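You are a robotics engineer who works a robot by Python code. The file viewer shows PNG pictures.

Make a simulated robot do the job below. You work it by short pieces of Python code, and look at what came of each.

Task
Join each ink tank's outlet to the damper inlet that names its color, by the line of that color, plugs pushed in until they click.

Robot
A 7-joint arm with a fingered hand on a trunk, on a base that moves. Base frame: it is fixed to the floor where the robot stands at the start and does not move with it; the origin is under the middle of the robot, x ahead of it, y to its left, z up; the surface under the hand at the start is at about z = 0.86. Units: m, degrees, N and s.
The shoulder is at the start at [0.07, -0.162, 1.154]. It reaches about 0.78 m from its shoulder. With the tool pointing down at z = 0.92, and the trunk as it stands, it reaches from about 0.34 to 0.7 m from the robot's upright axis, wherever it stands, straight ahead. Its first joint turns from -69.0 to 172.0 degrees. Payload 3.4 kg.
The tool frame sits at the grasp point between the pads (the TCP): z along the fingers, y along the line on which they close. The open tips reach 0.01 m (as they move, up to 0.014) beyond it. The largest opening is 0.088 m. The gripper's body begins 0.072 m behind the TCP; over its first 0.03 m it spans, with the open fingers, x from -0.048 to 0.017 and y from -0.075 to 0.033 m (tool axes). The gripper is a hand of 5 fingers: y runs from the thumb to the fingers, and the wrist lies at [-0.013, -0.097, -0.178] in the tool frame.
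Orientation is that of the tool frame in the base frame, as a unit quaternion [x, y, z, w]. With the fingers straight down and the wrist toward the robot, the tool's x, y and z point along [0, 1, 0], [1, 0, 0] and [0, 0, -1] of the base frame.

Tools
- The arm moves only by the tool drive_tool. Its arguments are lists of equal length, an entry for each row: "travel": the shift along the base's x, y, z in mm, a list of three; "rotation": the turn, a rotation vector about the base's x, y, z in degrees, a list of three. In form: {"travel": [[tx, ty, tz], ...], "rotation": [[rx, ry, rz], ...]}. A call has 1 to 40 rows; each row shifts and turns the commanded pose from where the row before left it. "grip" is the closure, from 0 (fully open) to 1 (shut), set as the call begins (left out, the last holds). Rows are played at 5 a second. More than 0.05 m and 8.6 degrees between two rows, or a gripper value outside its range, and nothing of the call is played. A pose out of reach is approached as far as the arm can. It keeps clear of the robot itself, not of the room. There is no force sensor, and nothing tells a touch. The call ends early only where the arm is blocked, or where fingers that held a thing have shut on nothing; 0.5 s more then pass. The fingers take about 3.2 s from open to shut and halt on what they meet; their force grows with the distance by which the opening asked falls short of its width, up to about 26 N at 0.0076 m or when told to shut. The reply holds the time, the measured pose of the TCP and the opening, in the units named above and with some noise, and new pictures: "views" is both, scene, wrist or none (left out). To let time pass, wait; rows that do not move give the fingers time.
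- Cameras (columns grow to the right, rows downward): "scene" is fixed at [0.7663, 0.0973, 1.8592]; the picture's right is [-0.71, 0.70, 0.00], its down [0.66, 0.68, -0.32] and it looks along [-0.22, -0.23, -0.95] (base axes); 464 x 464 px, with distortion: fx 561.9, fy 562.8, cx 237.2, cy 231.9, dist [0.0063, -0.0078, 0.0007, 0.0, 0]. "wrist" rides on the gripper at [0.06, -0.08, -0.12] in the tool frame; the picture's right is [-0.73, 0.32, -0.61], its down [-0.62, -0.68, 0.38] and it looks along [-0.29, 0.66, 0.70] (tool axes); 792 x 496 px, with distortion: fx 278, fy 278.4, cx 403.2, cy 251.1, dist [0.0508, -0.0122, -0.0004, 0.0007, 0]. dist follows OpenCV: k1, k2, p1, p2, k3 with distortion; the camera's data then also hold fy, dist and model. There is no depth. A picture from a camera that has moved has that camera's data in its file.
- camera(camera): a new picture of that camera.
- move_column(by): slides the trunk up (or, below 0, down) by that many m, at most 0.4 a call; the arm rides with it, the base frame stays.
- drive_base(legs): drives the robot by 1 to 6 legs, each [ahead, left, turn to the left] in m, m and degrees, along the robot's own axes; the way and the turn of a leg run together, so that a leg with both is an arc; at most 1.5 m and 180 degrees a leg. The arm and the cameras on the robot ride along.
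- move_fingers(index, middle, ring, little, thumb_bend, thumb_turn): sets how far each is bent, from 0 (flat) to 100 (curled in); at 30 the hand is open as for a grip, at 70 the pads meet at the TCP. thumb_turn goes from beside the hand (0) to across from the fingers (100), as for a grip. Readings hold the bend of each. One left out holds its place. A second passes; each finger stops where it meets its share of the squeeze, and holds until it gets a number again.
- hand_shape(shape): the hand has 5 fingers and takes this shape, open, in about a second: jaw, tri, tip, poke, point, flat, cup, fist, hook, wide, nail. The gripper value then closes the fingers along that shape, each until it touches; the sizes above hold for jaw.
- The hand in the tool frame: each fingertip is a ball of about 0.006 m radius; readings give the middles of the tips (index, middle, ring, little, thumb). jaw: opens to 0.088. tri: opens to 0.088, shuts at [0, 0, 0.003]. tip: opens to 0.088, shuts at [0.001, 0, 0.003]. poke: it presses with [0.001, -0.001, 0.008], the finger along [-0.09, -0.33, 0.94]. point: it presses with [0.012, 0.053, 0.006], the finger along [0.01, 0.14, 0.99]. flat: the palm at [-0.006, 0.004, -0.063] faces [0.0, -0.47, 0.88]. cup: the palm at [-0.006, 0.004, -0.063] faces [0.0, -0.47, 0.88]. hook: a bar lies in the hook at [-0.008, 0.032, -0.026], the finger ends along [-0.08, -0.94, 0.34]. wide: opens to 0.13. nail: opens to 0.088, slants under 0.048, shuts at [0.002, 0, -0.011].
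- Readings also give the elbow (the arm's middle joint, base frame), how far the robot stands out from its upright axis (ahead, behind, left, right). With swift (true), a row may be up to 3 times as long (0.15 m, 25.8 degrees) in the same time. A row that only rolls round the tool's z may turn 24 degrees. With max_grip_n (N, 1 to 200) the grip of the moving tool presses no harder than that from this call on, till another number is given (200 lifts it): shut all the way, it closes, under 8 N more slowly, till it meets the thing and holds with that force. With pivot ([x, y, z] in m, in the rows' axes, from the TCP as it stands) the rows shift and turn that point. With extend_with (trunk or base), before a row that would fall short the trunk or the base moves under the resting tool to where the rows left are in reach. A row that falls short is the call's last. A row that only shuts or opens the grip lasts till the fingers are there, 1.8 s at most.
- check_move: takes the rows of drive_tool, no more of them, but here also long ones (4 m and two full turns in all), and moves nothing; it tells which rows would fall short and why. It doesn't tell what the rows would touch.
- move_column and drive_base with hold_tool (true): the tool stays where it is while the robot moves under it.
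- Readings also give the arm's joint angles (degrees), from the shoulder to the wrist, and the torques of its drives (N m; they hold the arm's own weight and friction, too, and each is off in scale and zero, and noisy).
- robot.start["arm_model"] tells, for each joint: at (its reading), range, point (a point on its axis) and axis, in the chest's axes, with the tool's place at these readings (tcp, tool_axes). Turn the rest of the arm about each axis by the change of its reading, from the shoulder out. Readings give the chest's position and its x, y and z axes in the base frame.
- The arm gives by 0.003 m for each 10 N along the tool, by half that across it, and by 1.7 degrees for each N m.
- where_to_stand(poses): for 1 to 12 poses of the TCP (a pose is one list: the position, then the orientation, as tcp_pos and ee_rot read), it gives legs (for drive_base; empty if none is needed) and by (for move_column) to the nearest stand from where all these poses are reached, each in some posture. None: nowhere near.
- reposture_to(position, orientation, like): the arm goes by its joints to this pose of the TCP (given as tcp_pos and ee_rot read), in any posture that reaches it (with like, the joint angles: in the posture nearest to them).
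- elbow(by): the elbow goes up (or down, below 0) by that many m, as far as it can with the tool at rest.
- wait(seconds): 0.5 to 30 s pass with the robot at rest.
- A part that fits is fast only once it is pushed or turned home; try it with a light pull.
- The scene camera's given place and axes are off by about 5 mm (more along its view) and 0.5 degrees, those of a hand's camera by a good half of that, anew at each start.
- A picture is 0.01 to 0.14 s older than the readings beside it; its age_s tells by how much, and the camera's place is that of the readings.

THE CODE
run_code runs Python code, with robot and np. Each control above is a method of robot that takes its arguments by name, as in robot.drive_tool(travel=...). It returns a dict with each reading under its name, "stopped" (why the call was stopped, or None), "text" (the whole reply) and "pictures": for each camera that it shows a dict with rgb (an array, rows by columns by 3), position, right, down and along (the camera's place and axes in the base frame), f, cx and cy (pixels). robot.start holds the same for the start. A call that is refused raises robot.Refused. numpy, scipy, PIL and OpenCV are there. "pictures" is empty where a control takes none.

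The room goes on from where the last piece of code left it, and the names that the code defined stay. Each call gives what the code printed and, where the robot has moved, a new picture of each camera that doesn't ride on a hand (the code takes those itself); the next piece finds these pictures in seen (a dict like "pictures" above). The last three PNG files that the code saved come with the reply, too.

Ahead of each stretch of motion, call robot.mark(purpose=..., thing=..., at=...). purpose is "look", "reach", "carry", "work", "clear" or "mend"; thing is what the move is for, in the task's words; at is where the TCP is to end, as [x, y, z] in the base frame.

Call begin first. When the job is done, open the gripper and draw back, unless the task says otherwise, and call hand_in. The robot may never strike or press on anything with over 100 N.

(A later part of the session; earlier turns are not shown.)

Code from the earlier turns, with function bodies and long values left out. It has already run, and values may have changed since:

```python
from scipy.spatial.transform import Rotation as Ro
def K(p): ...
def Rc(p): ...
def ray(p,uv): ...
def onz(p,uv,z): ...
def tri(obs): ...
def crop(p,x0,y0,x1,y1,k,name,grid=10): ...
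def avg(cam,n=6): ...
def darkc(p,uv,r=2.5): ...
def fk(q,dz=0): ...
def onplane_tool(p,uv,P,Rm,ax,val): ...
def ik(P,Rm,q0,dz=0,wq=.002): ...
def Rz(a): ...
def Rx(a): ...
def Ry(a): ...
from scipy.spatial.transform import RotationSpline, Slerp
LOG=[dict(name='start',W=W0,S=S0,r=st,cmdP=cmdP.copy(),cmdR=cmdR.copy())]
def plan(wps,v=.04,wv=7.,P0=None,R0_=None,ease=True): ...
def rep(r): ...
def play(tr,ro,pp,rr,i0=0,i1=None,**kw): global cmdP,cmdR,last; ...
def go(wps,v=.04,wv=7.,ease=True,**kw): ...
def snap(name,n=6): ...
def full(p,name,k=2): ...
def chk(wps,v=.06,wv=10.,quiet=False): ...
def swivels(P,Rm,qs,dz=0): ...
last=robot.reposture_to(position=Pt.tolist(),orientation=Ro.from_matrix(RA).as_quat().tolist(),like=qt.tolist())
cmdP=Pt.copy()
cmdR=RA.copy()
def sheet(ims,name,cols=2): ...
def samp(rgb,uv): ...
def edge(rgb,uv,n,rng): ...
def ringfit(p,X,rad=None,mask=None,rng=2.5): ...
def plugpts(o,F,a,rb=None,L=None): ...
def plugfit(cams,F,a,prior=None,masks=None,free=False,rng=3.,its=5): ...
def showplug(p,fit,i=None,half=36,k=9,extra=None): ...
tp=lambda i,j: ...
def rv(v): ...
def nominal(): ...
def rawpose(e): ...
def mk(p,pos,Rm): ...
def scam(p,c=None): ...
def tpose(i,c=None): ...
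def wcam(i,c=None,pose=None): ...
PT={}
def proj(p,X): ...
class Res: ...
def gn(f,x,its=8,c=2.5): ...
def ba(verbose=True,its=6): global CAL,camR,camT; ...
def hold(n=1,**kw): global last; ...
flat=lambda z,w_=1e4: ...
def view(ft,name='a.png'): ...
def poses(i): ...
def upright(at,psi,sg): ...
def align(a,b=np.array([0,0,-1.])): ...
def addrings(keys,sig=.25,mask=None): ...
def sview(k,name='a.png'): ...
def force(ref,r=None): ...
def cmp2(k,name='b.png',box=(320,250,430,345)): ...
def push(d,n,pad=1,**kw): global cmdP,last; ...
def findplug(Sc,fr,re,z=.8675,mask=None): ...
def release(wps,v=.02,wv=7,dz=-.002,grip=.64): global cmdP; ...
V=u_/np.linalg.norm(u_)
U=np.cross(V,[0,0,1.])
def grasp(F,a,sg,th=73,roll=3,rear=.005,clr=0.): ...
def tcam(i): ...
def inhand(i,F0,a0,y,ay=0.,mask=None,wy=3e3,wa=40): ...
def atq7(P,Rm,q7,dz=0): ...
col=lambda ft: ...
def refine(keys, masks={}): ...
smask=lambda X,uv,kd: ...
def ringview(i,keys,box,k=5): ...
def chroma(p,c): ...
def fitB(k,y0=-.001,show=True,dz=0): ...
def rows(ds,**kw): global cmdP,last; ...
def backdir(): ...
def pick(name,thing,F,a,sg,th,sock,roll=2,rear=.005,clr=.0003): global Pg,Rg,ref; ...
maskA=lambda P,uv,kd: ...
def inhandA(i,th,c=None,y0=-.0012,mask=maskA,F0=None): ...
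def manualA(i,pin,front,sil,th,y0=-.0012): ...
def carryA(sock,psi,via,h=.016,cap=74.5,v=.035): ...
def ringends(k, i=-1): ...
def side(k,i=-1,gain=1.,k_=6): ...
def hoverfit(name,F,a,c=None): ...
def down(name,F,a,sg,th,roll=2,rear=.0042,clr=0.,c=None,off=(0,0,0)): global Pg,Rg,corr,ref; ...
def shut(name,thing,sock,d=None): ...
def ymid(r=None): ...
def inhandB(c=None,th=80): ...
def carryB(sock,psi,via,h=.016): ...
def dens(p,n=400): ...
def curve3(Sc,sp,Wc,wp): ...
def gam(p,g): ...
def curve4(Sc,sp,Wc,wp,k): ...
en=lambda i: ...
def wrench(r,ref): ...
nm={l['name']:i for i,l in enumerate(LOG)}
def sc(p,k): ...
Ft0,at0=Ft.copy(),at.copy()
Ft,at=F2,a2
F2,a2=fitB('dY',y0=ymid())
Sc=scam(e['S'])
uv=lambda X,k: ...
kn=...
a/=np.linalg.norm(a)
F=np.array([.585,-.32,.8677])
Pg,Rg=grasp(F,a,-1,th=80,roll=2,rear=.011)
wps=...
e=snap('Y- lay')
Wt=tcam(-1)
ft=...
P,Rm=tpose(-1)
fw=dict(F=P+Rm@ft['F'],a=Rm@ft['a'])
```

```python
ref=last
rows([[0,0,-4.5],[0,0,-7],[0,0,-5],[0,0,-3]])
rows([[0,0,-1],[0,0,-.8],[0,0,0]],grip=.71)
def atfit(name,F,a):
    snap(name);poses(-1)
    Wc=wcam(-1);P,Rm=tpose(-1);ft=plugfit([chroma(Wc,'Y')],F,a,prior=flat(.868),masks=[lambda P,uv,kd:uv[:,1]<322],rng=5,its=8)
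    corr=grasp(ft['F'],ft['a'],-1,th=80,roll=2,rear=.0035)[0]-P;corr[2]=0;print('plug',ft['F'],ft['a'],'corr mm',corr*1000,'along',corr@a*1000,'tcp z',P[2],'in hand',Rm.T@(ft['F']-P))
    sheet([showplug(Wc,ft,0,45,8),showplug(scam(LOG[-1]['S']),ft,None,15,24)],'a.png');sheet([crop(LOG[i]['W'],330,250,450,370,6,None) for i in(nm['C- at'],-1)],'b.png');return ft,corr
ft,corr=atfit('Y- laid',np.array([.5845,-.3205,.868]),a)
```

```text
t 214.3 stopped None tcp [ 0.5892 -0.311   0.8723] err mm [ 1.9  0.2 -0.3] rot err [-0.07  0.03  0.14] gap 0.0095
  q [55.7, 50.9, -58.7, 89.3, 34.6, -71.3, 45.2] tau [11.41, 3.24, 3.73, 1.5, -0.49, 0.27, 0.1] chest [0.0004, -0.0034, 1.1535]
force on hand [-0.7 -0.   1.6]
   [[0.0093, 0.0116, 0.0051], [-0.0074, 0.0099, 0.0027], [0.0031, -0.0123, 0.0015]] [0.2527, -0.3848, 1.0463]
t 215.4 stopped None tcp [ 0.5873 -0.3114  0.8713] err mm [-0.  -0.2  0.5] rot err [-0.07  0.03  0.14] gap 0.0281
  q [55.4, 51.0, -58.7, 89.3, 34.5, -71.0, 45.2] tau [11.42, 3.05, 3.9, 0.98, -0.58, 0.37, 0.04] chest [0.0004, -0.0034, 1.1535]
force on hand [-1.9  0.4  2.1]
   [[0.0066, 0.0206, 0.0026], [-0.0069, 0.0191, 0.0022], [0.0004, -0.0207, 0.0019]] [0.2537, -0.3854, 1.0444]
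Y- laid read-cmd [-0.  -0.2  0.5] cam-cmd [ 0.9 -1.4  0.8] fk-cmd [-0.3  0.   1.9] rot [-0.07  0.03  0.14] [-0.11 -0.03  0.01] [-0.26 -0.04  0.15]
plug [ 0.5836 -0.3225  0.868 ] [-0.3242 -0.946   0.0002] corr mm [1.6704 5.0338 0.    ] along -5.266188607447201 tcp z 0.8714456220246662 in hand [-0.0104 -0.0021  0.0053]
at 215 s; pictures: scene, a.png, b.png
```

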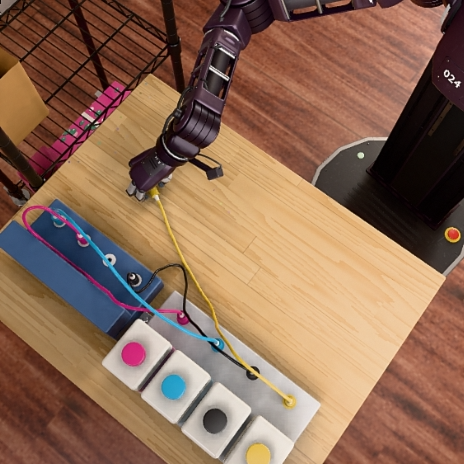

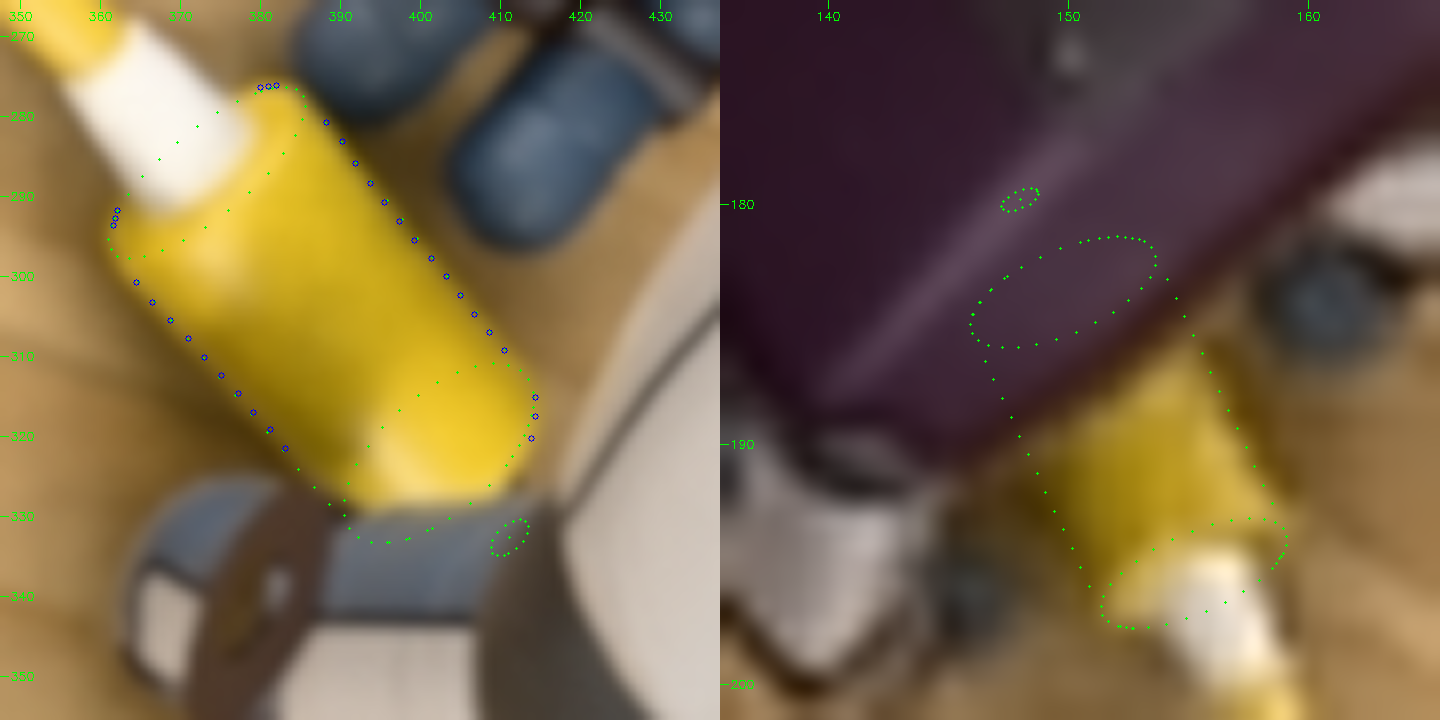

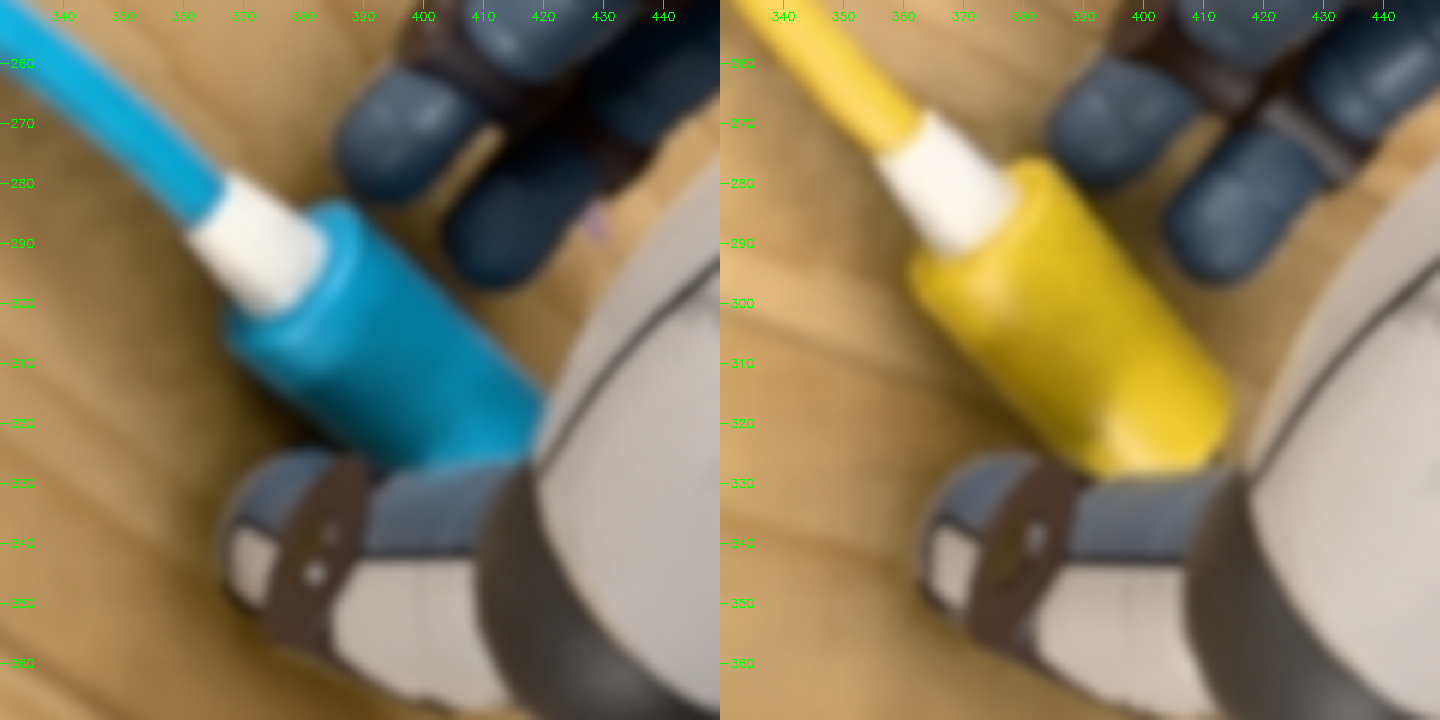

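```python
a=ft['a']*[1,1,0];a/=np.linalg.norm(a);F=ft['F']
_,Rg=grasp(F,a,-1,th=80,roll=2);d=corr-a*.0008
Pn=cmdP+d;Pn[2]=.8692
go([(cmdP+d*.5+[0,0,.0015],Slerp([0,1],Ro.from_matrix([cmdR,Rg]))(.5).as_matrix()),(cmdP+d+[0,0,.0008],Rg),(Pn,Rg)],v=.003,wv=3,ease=False);force(ref)
ft,corr=atfit('Y- at2',F,a)
```

```text
t 216.6 stopped None tcp [ 0.5903 -0.3045  0.8696] err mm [1.1 0.9 0.4] rot err [0.23 0.06 0.13] gap 0.0262
  q [58.7, 48.8, -63.2, 87.9, 32.9, -75.6, 54.1] tau [11.05, 2.78, 3.65, 0.56, -0.62, 0.28, -0.01] chest [-0.0003, -0.0024, 1.1545]
force on hand [-2.  1.  3.]
Y- at2 read-cmd [1.1 0.9 0.4] cam-cmd [1.4 0.4 1.3] fk-cmd [-1.   1.6  2.8] rot [0.23 0.06 0.13] [0.25 0.15 0.02] [0.06 0.2  0.08]
plug [ 0.583  -0.3209  0.868 ] [-0.35   -0.9368  0.0004] corr mm [-1.234  -0.7656  0.    ] along 1.124332985544852 tcp z 0.8700426128887343 in hand [-0.0171 -0.002   0.005 ]
at 217 s; pictures: scene, a.png, b.png
```

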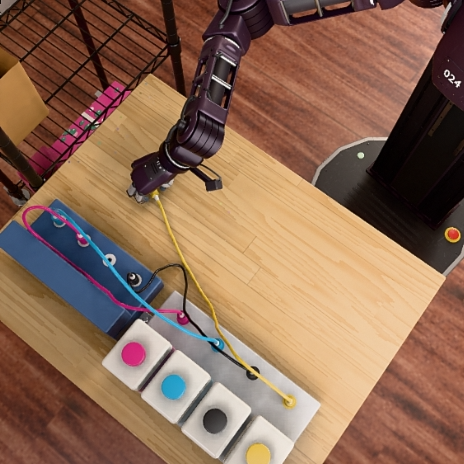

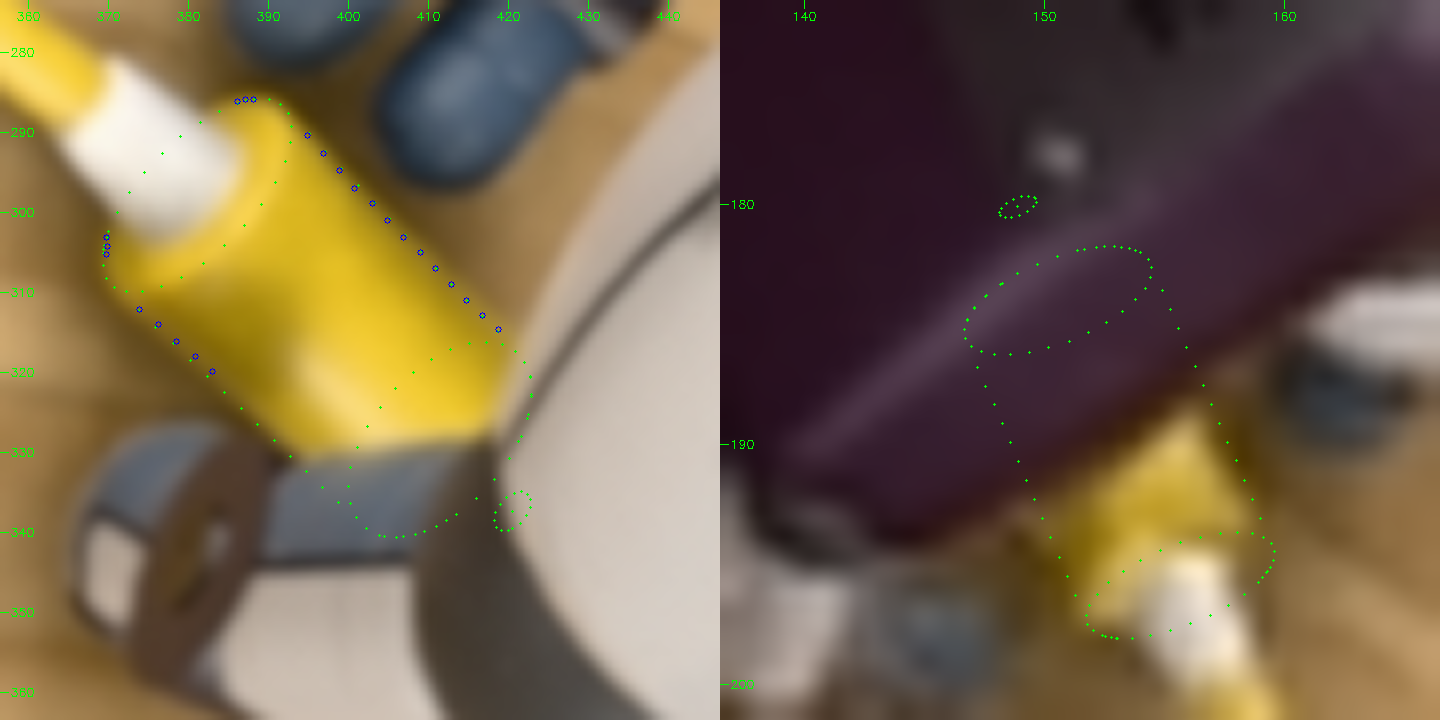

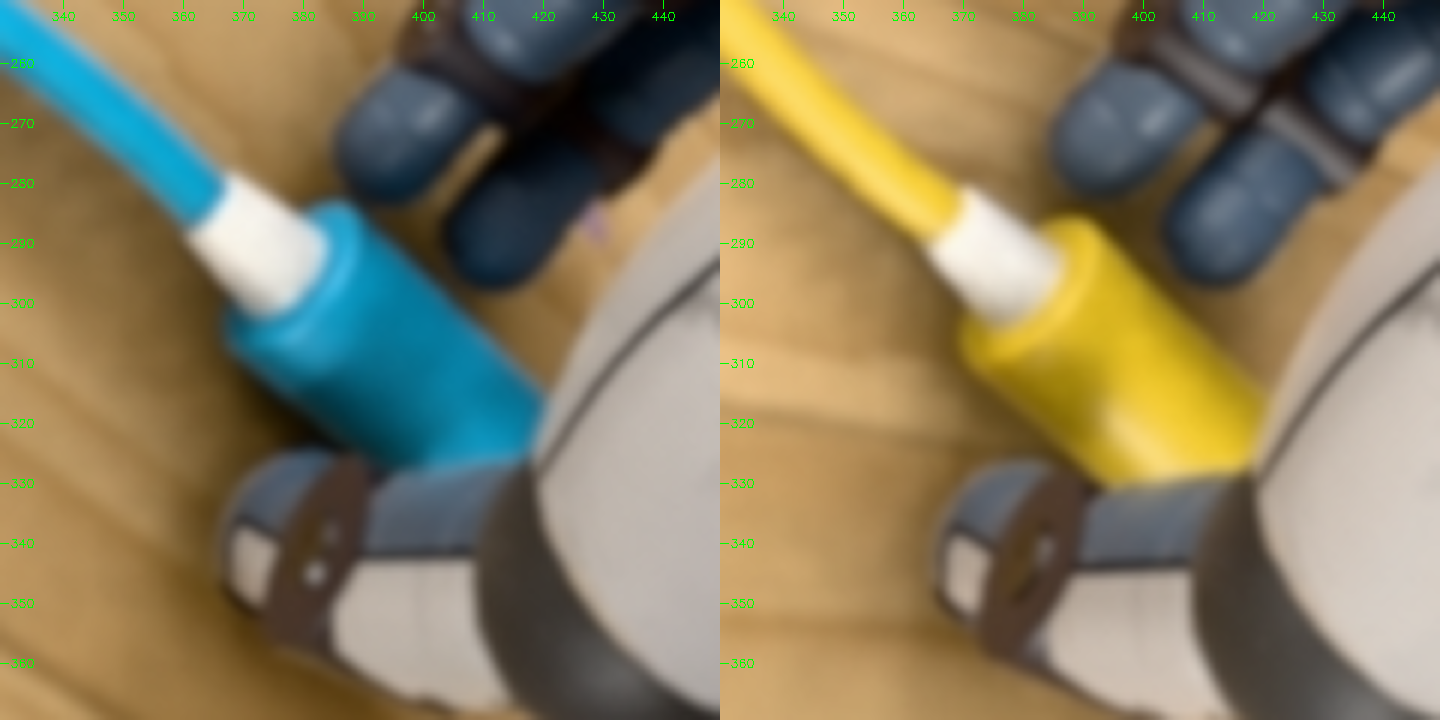

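```python
shut('Y-2','yellow line plug to the YELLOW damper inlet','dY',d=[-.0012,-.0009,0])
if LOG[-1]['name'].endswith('lift'): Ft,at=inhandB('Y')
sheet([crop(LOG[i]['W'],330,250,450,370,4,None) for i in(nm['C- lift'],nm['K- lift'],-1)],'c.png',3)
```

```text
t 217.9 stopped None tcp [ 0.589  -0.3057  0.8711] err mm [1.  0.6 1.9] rot err [ 0.29 -0.04  0.14] gap 0.01
  q [58.6, 49.0, -63.0, 88.1, 32.9, -75.5, 54.1] tau [10.25, 2.81, 3.33, 1.03, -0.15, 0.03, -0.01] chest [-0.0005, -0.0023, 1.1544]
force on hand [ 1.  -0.2  2.7]
   [[0.0084, 0.0093, 0.0038], [-0.0065, 0.0101, 0.0022], [0.0001, -0.012, 0.0015]] [0.2674, -0.3786, 1.0507]
tips [0.8668 0.8709 0.8698]
Y-2 shut read-cmd [1.  0.6 1.9] cam-cmd [1.9 0.3 3. ] fk-cmd [-0.1  1.8  3.7] rot [ 0.29 -0.04  0.14] [0.22 0.04 0.08] [0.14 0.01 0.09]
t 218.9 stopped None tcp [ 0.5892 -0.3062  0.8943] err mm [1.2 0.1 1.1] rot err [0.16 0.15 0.13] gap 0.0093
  q [64.7, 50.9, -68.7, 89.9, 36.9, -76.4, 55.7] tau [12.43, 2.78, 4.11, 1.09, -0.51, 0.2, 0.01] chest [-0.0002, -0.0025, 1.1546]
[[0.0084, 0.0093, 0.0038], [-0.0065, 0.0101, 0.0022], [-0.0211, -0.0051, -0.0532], [-0.0308, -0.0056, -0.058], [0.0001, -0.012, 0.0015]] [66.0, 67.0, 100.0, 100.0, 64.0, 100.0]
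[-0.0161 -0.0015  0.0064] [-0.9817 -0.0081  0.1901] 0.4424807191230012
at 219 s; pictures: scene, b.png, a.png, c.png
```

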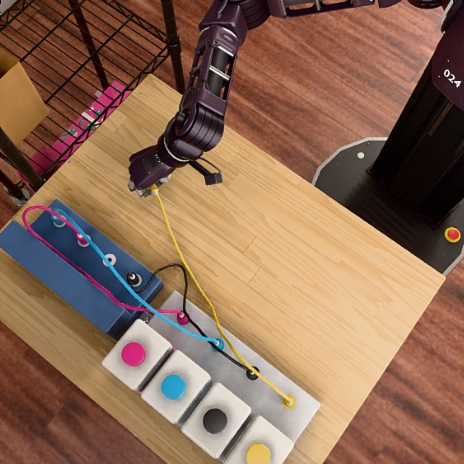

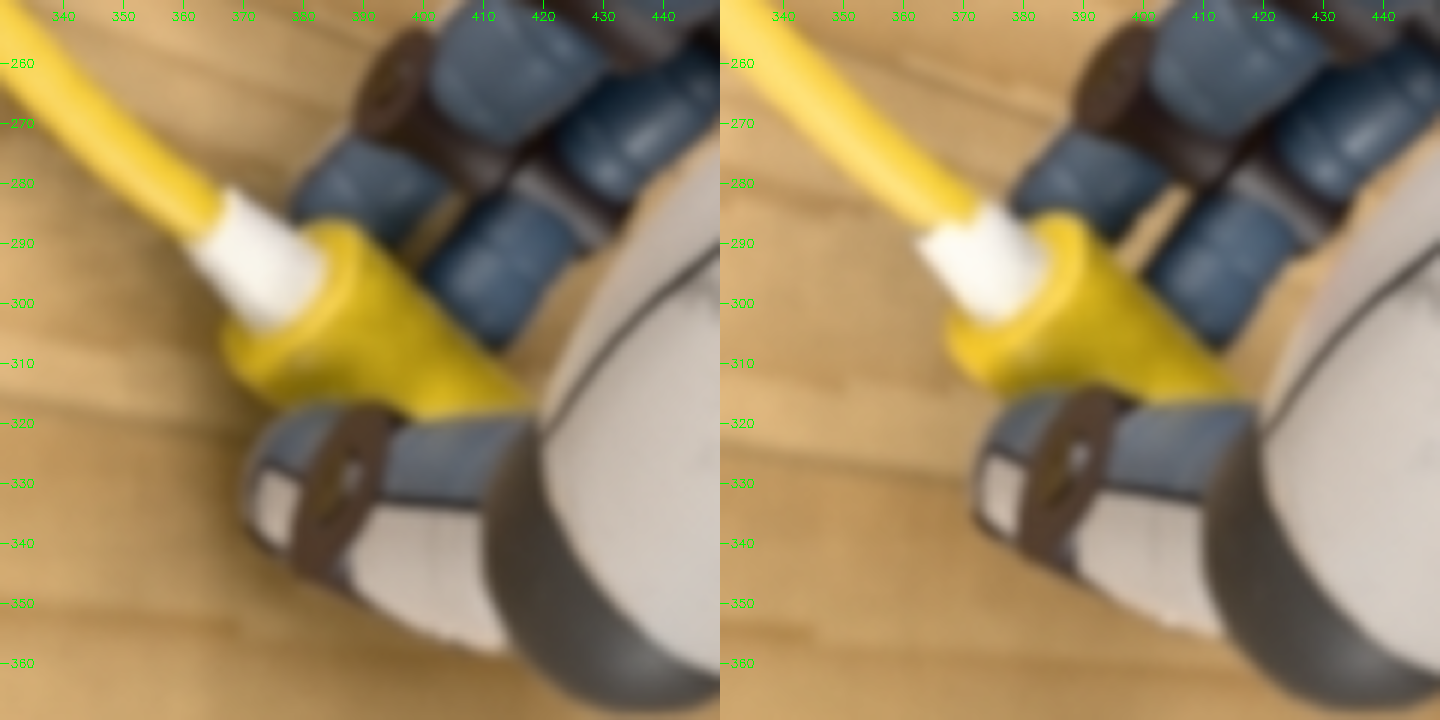

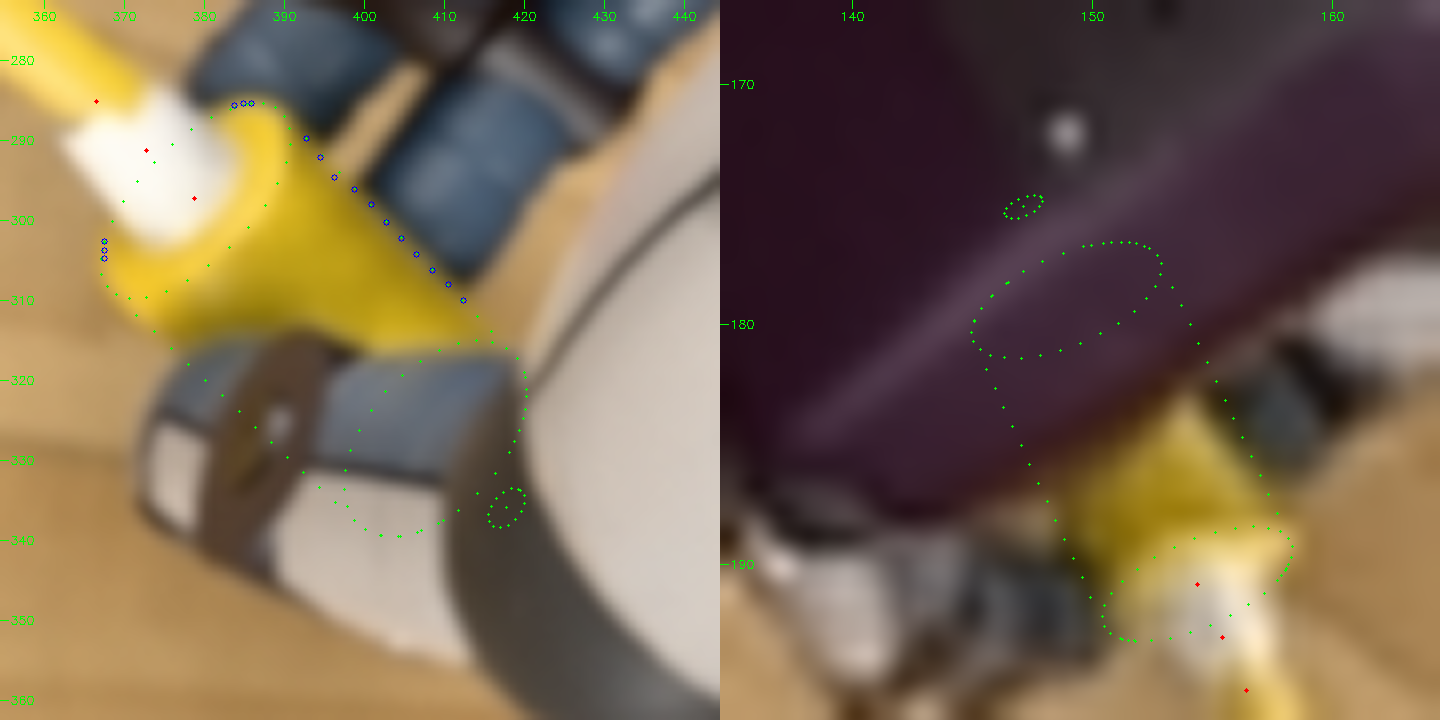

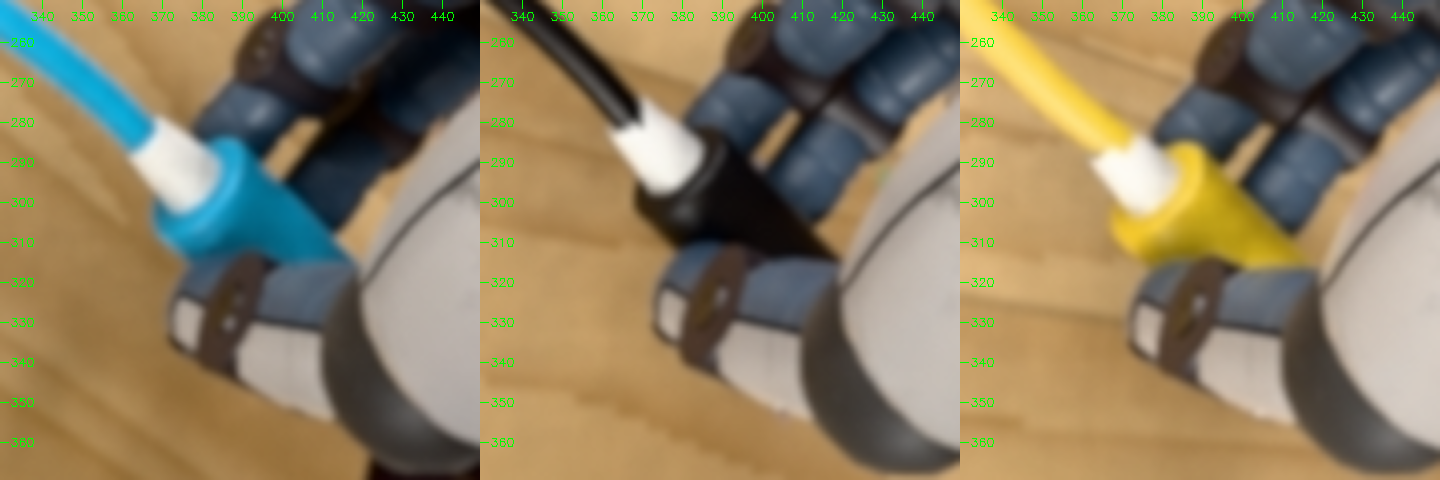

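```python
at_=at.copy();at=np.array([-.977,-.012,.213]);at/=np.linalg.norm(at)
wps=carryB('dY',-87,[([.612,-.288,.935],.25),([.69,-.254,.963],.9)]);at=at_
if wps:
    go(wps,v=.025,wv=7);print(last['elbow'],last['fingertips'])
    e=snap('Y- hover3');full(e['W'],'b.png');sview('dY','c.png');F2,a2=fitB('dY',y0=ymid())
```

```text
12 every row is in reach
(array([ 45.,  14., -33.,  53., -47., -51., 165.]), array([ 0.3015, -0.2191,  0.9561]), np.float64(0.0))
t 223.0 stopped None tcp [ 0.7378 -0.2463  0.9462] err mm [ 0.4  2.2 -0.2] rot err [0.03 0.06 0.  ] gap 0.0093
  q [48.3, 18.7, -40.3, 62.0, -35.6, -59.3, 160.5] tau [14.74, 0.81, 2.46, 2.98, -0.99, 0.2, 0.04] chest [0.0019, -0.0015, 1.1528]
[0.3082, -0.2443, 0.9686] [[0.0084, 0.0093, 0.0038], [-0.0065, 0.0101, 0.0022], [-0.0213, -0.0039, -0.0547], [-0.0313, -0.0049, -0.0592], [0.0001, -0.012, 0.0015]]
apex-socket mm [ 0.4  2.5 14.9] axis [-0.024 -0.004 -1.   ] tool-cmd [ 0.6  1.5 -0.4]
in hand [-0.0159 -0.0009  0.007 ] [-0.9794  0.0016  0.202 ] apex [ 1.2  1.8 15. ] axis [-0.011 -0.013 -1.   ] tool-cmd [ 0.6  1.5 -0.4]
at 223 s; pictures: scene, b.png, c.png, a.png
```

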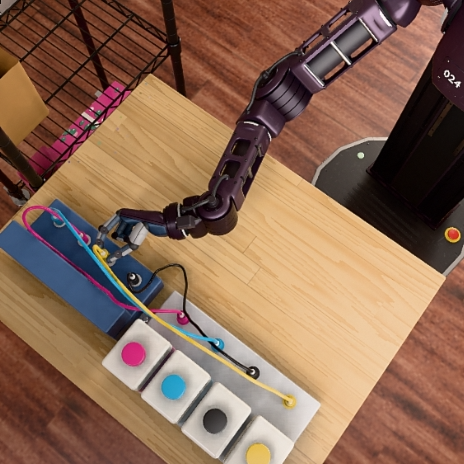

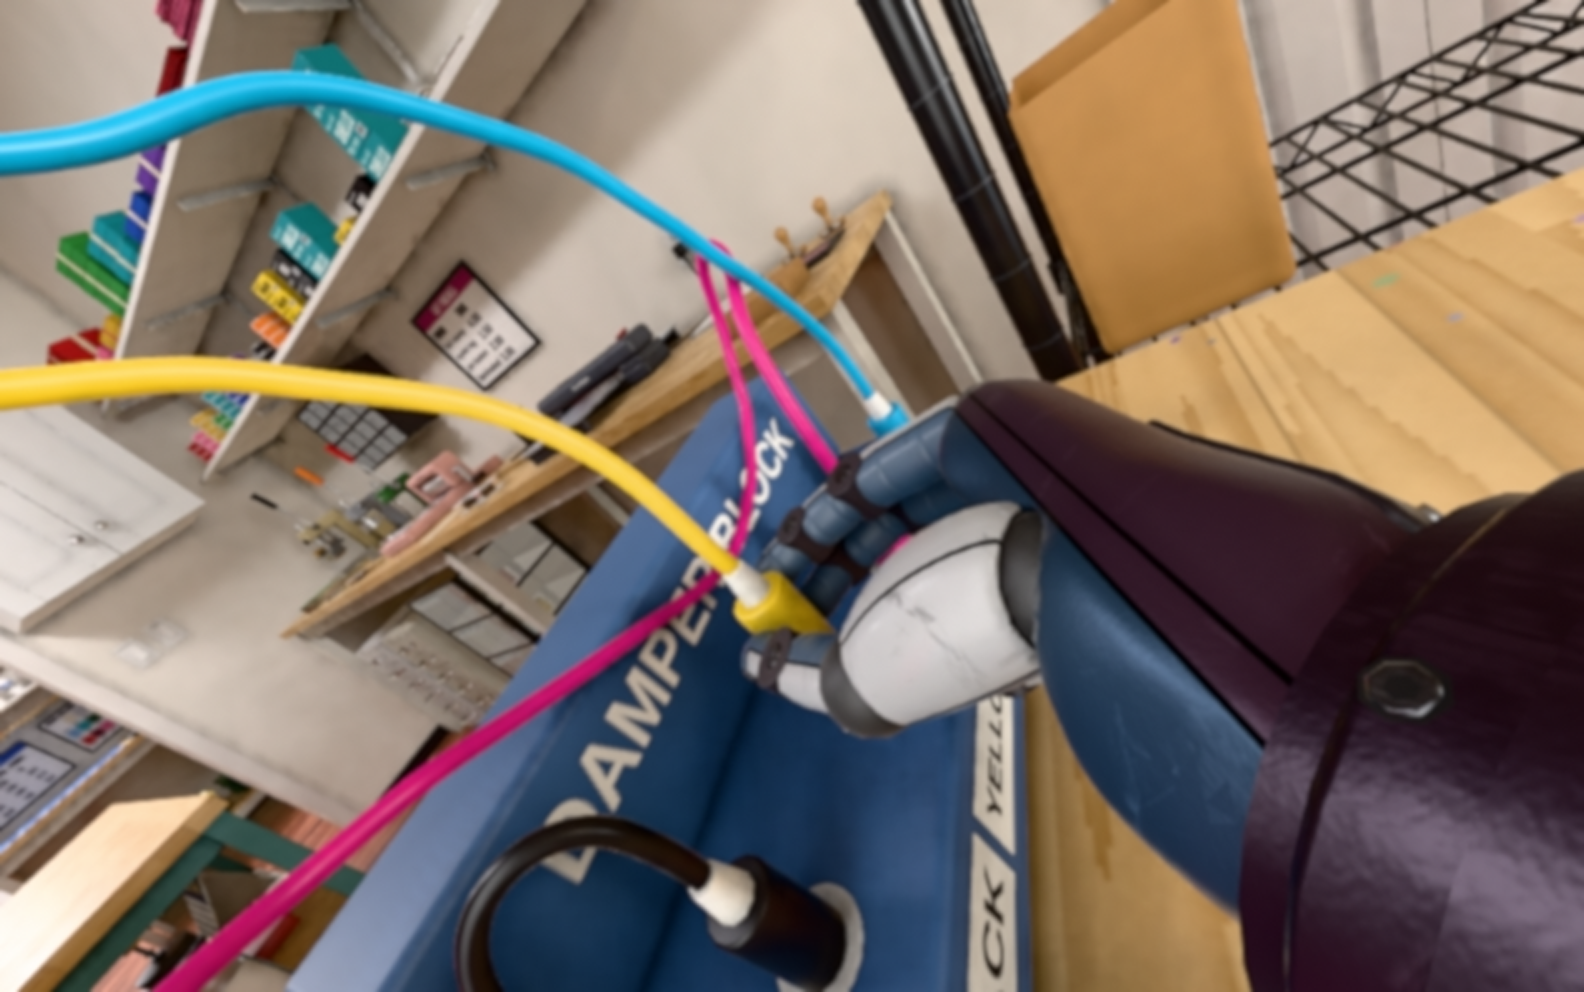

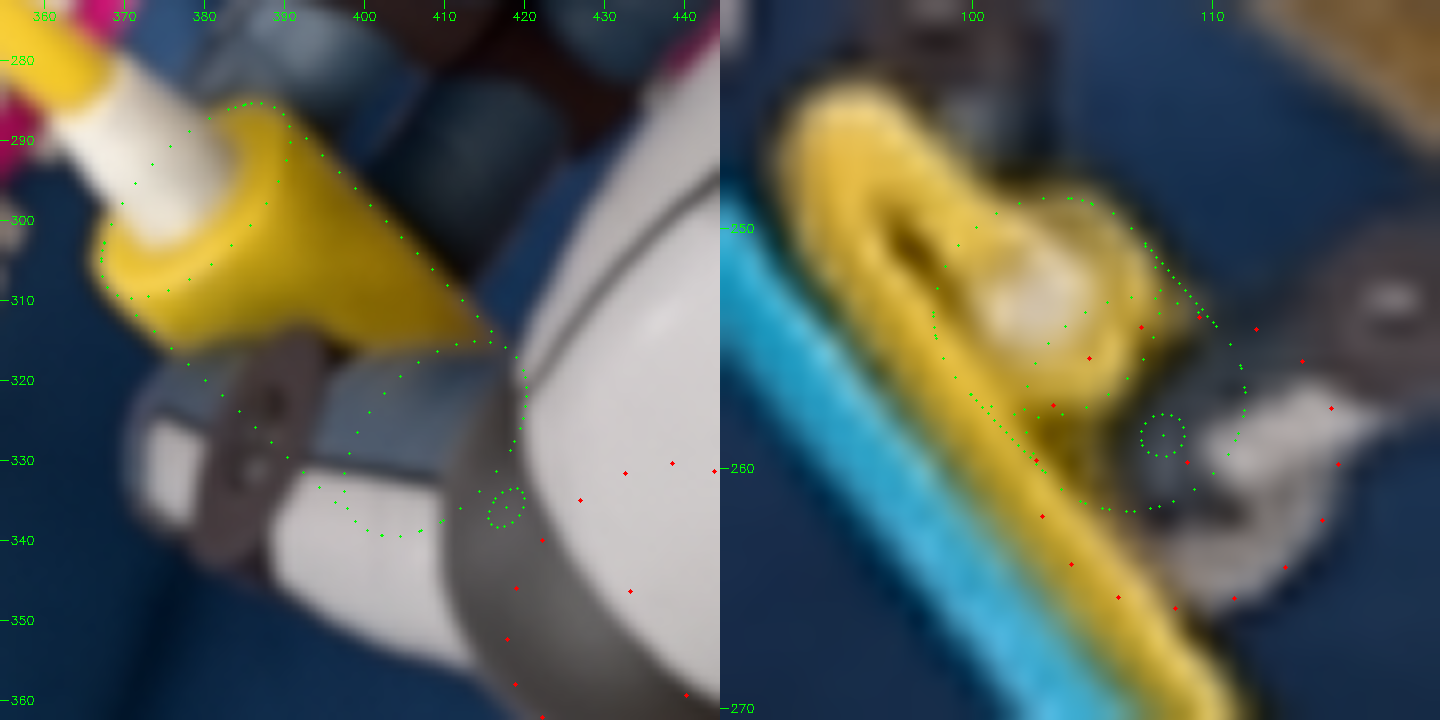

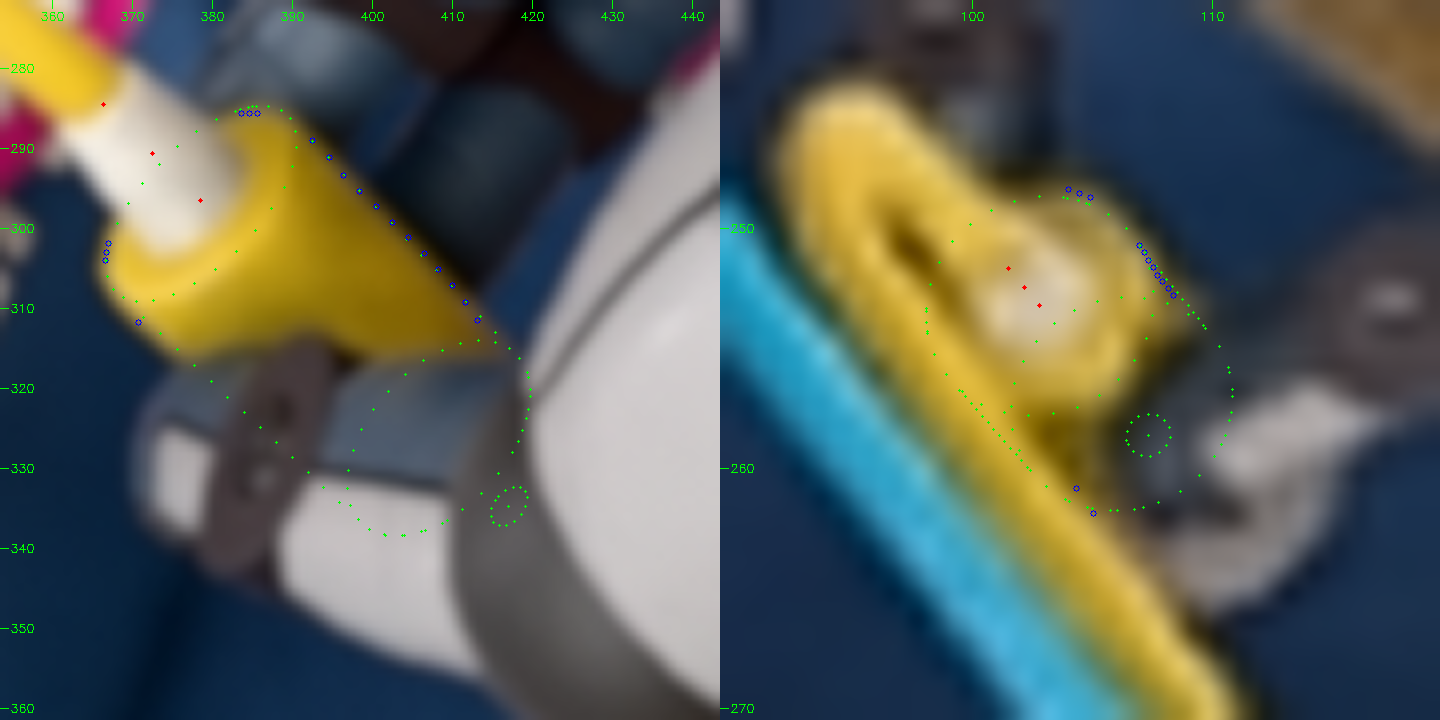

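```python
Ft,at=F2,a2;ref=last
rows([[-.4,-.5,-3],[-.4,-.6,-4],[-.3,-.5,-3.2],[0,0,-2.2],[0,0,0]])
e=snap('Y- near3');sview('dY','c.png');F2,a2=fitB('dY',y0=ymid());sheet([side('dK',-1,1.5,4),side('dY',nm['Y- in'],1.2,4),side('dY',-1,1.2,4)],'b.png',3)
P,Rm=tpose(-1);print('knuckle',uv(P+Rm@kn,'dY'))
```

```text
t 224.1 stopped None tcp [ 0.7374 -0.25    0.9345] err mm [1.1 0.1 0.5] rot err [0.03 0.06 0.  ] gap 0.0092
  q [46.7, 17.3, -37.2, 60.1, -38.9, -56.8, 160.8] tau [14.01, 0.65, 1.92, 3.38, -0.96, 0.29, 0.05] chest [0.0027, -0.0024, 1.1529]
force on hand [ 1.9 -1.2  0. ]
   [[0.0084, 0.0093, 0.0038], [-0.0065, 0.0101, 0.0022], [0.0007, -0.0129, 0.0022]] [0.3045, -0.2363, 0.9619]
apex-socket mm [ 1.1 -1.9  3.5] axis [-0.011 -0.013 -1.   ] tool-cmd [ 1.7 -0.5  0.5]
in hand [-0.0155 -0.0009  0.0077] [-0.9697  0.0164  0.2437] apex [ 2.2 -1.9  3.7] axis [ 0.032 -0.026 -0.999] tool-cmd [ 1.7 -0.5  0.5]
knuckle [-37.4 -14.3  16.9]
at 224 s; pictures: scene, c.png, a.png, b.png
```

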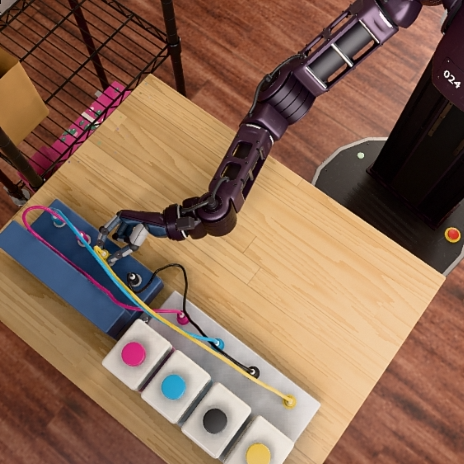

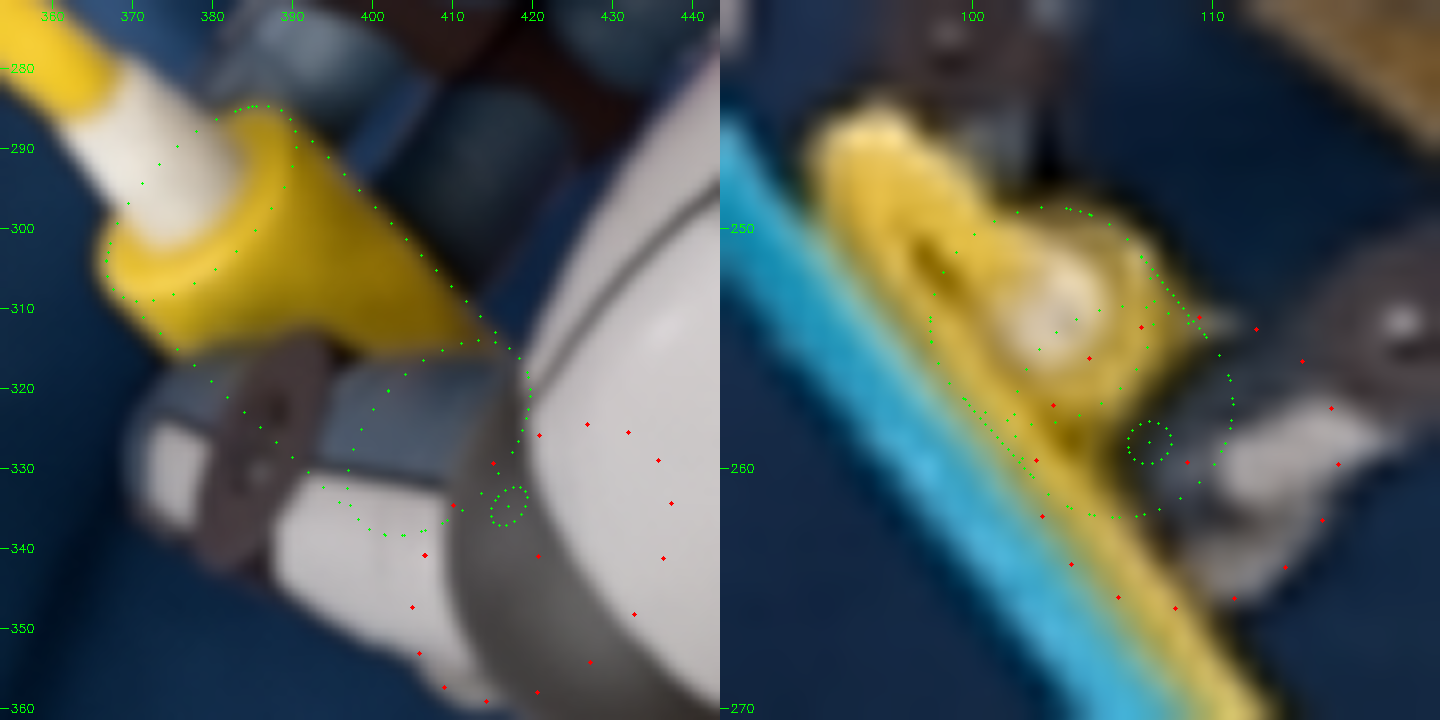

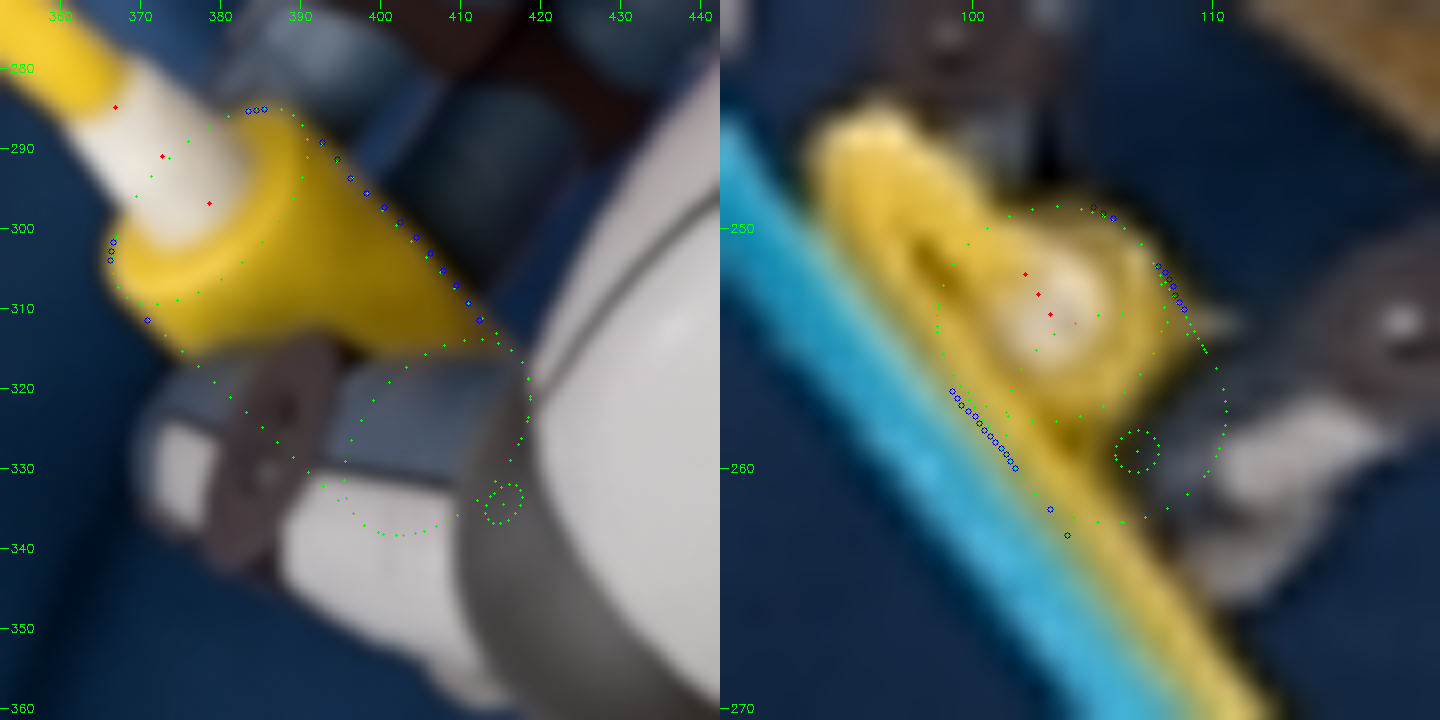

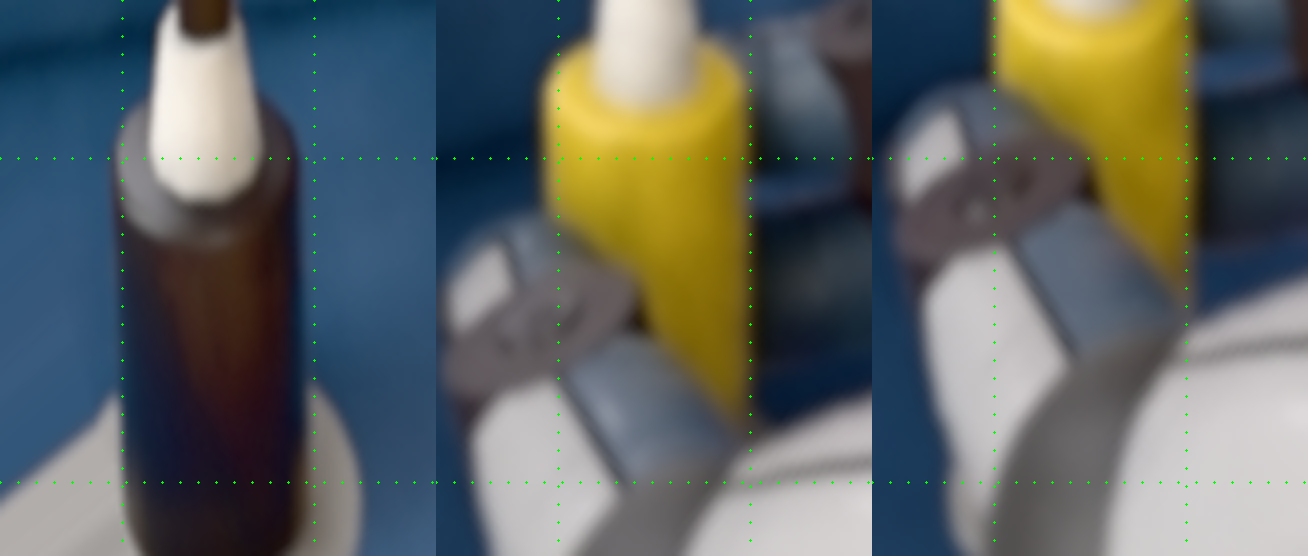

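```python
robot.mark(purpose='work',thing='push yellow plug into the YELLOW damper inlet',at=[.736,-.249,.92])
ref=last
rows([[-.5,.4,-1.5],[-.2,.2,-2.3],[0,.1,-2.7],[0,.1,-2.7],[0,0,0]])
e=snap('Y- in3');sview('dY','c.png');F2,a2=fitB('dY',y0=ymid(),dz=.001,show=False);sheet([side('dK',-1,1.5,4),side('dY',nm['Y- in'],1.2,4),side('dY',-1,1.2,4)],'b.png',3)
P,Rm=tpose(-1);print('knuckle',uv(P+Rm@kn,'dY'))
```

```text
t 225.3 stopped None tcp [ 0.7367 -0.2491  0.9281] err mm [1.1 0.2 3.3] rot err [ 0.1  -0.01 -0.08] gap 0.0093
  q [46.5, 16.9, -37.3, 58.9, -40.1, -56.2, 162.3] tau [10.68, 0.6, 1.4, 2.14, 0.16, 0.21, -0.12] chest [-0.0002, -0.001, 1.1534]
force on hand [-2.9  0.4  6.3]
   [[0.0078, 0.0106, 0.0042], [-0.0065, 0.0101, 0.0022], [0.0015, -0.0124, 0.0021]] [0.3042, -0.2351, 0.9625]
apex-socket mm [ 0.3 -0.9 -3.2] axis [-0.009 -0.013 -1.   ] tool-cmd [ 1.5 -0.4  3. ]
in hand [-0.0144 -0.0015  0.0065] [-0.9769 -0.0182  0.2128] apex [ 0.1 -0.  -1.6] axis [ 0.001  0.007 -1.   ] tool-cmd [ 1.5 -0.4  3. ]
knuckle [-38.1 -13.2  10.1]
at 225 s; pictures: scene, c.png, b.png
```

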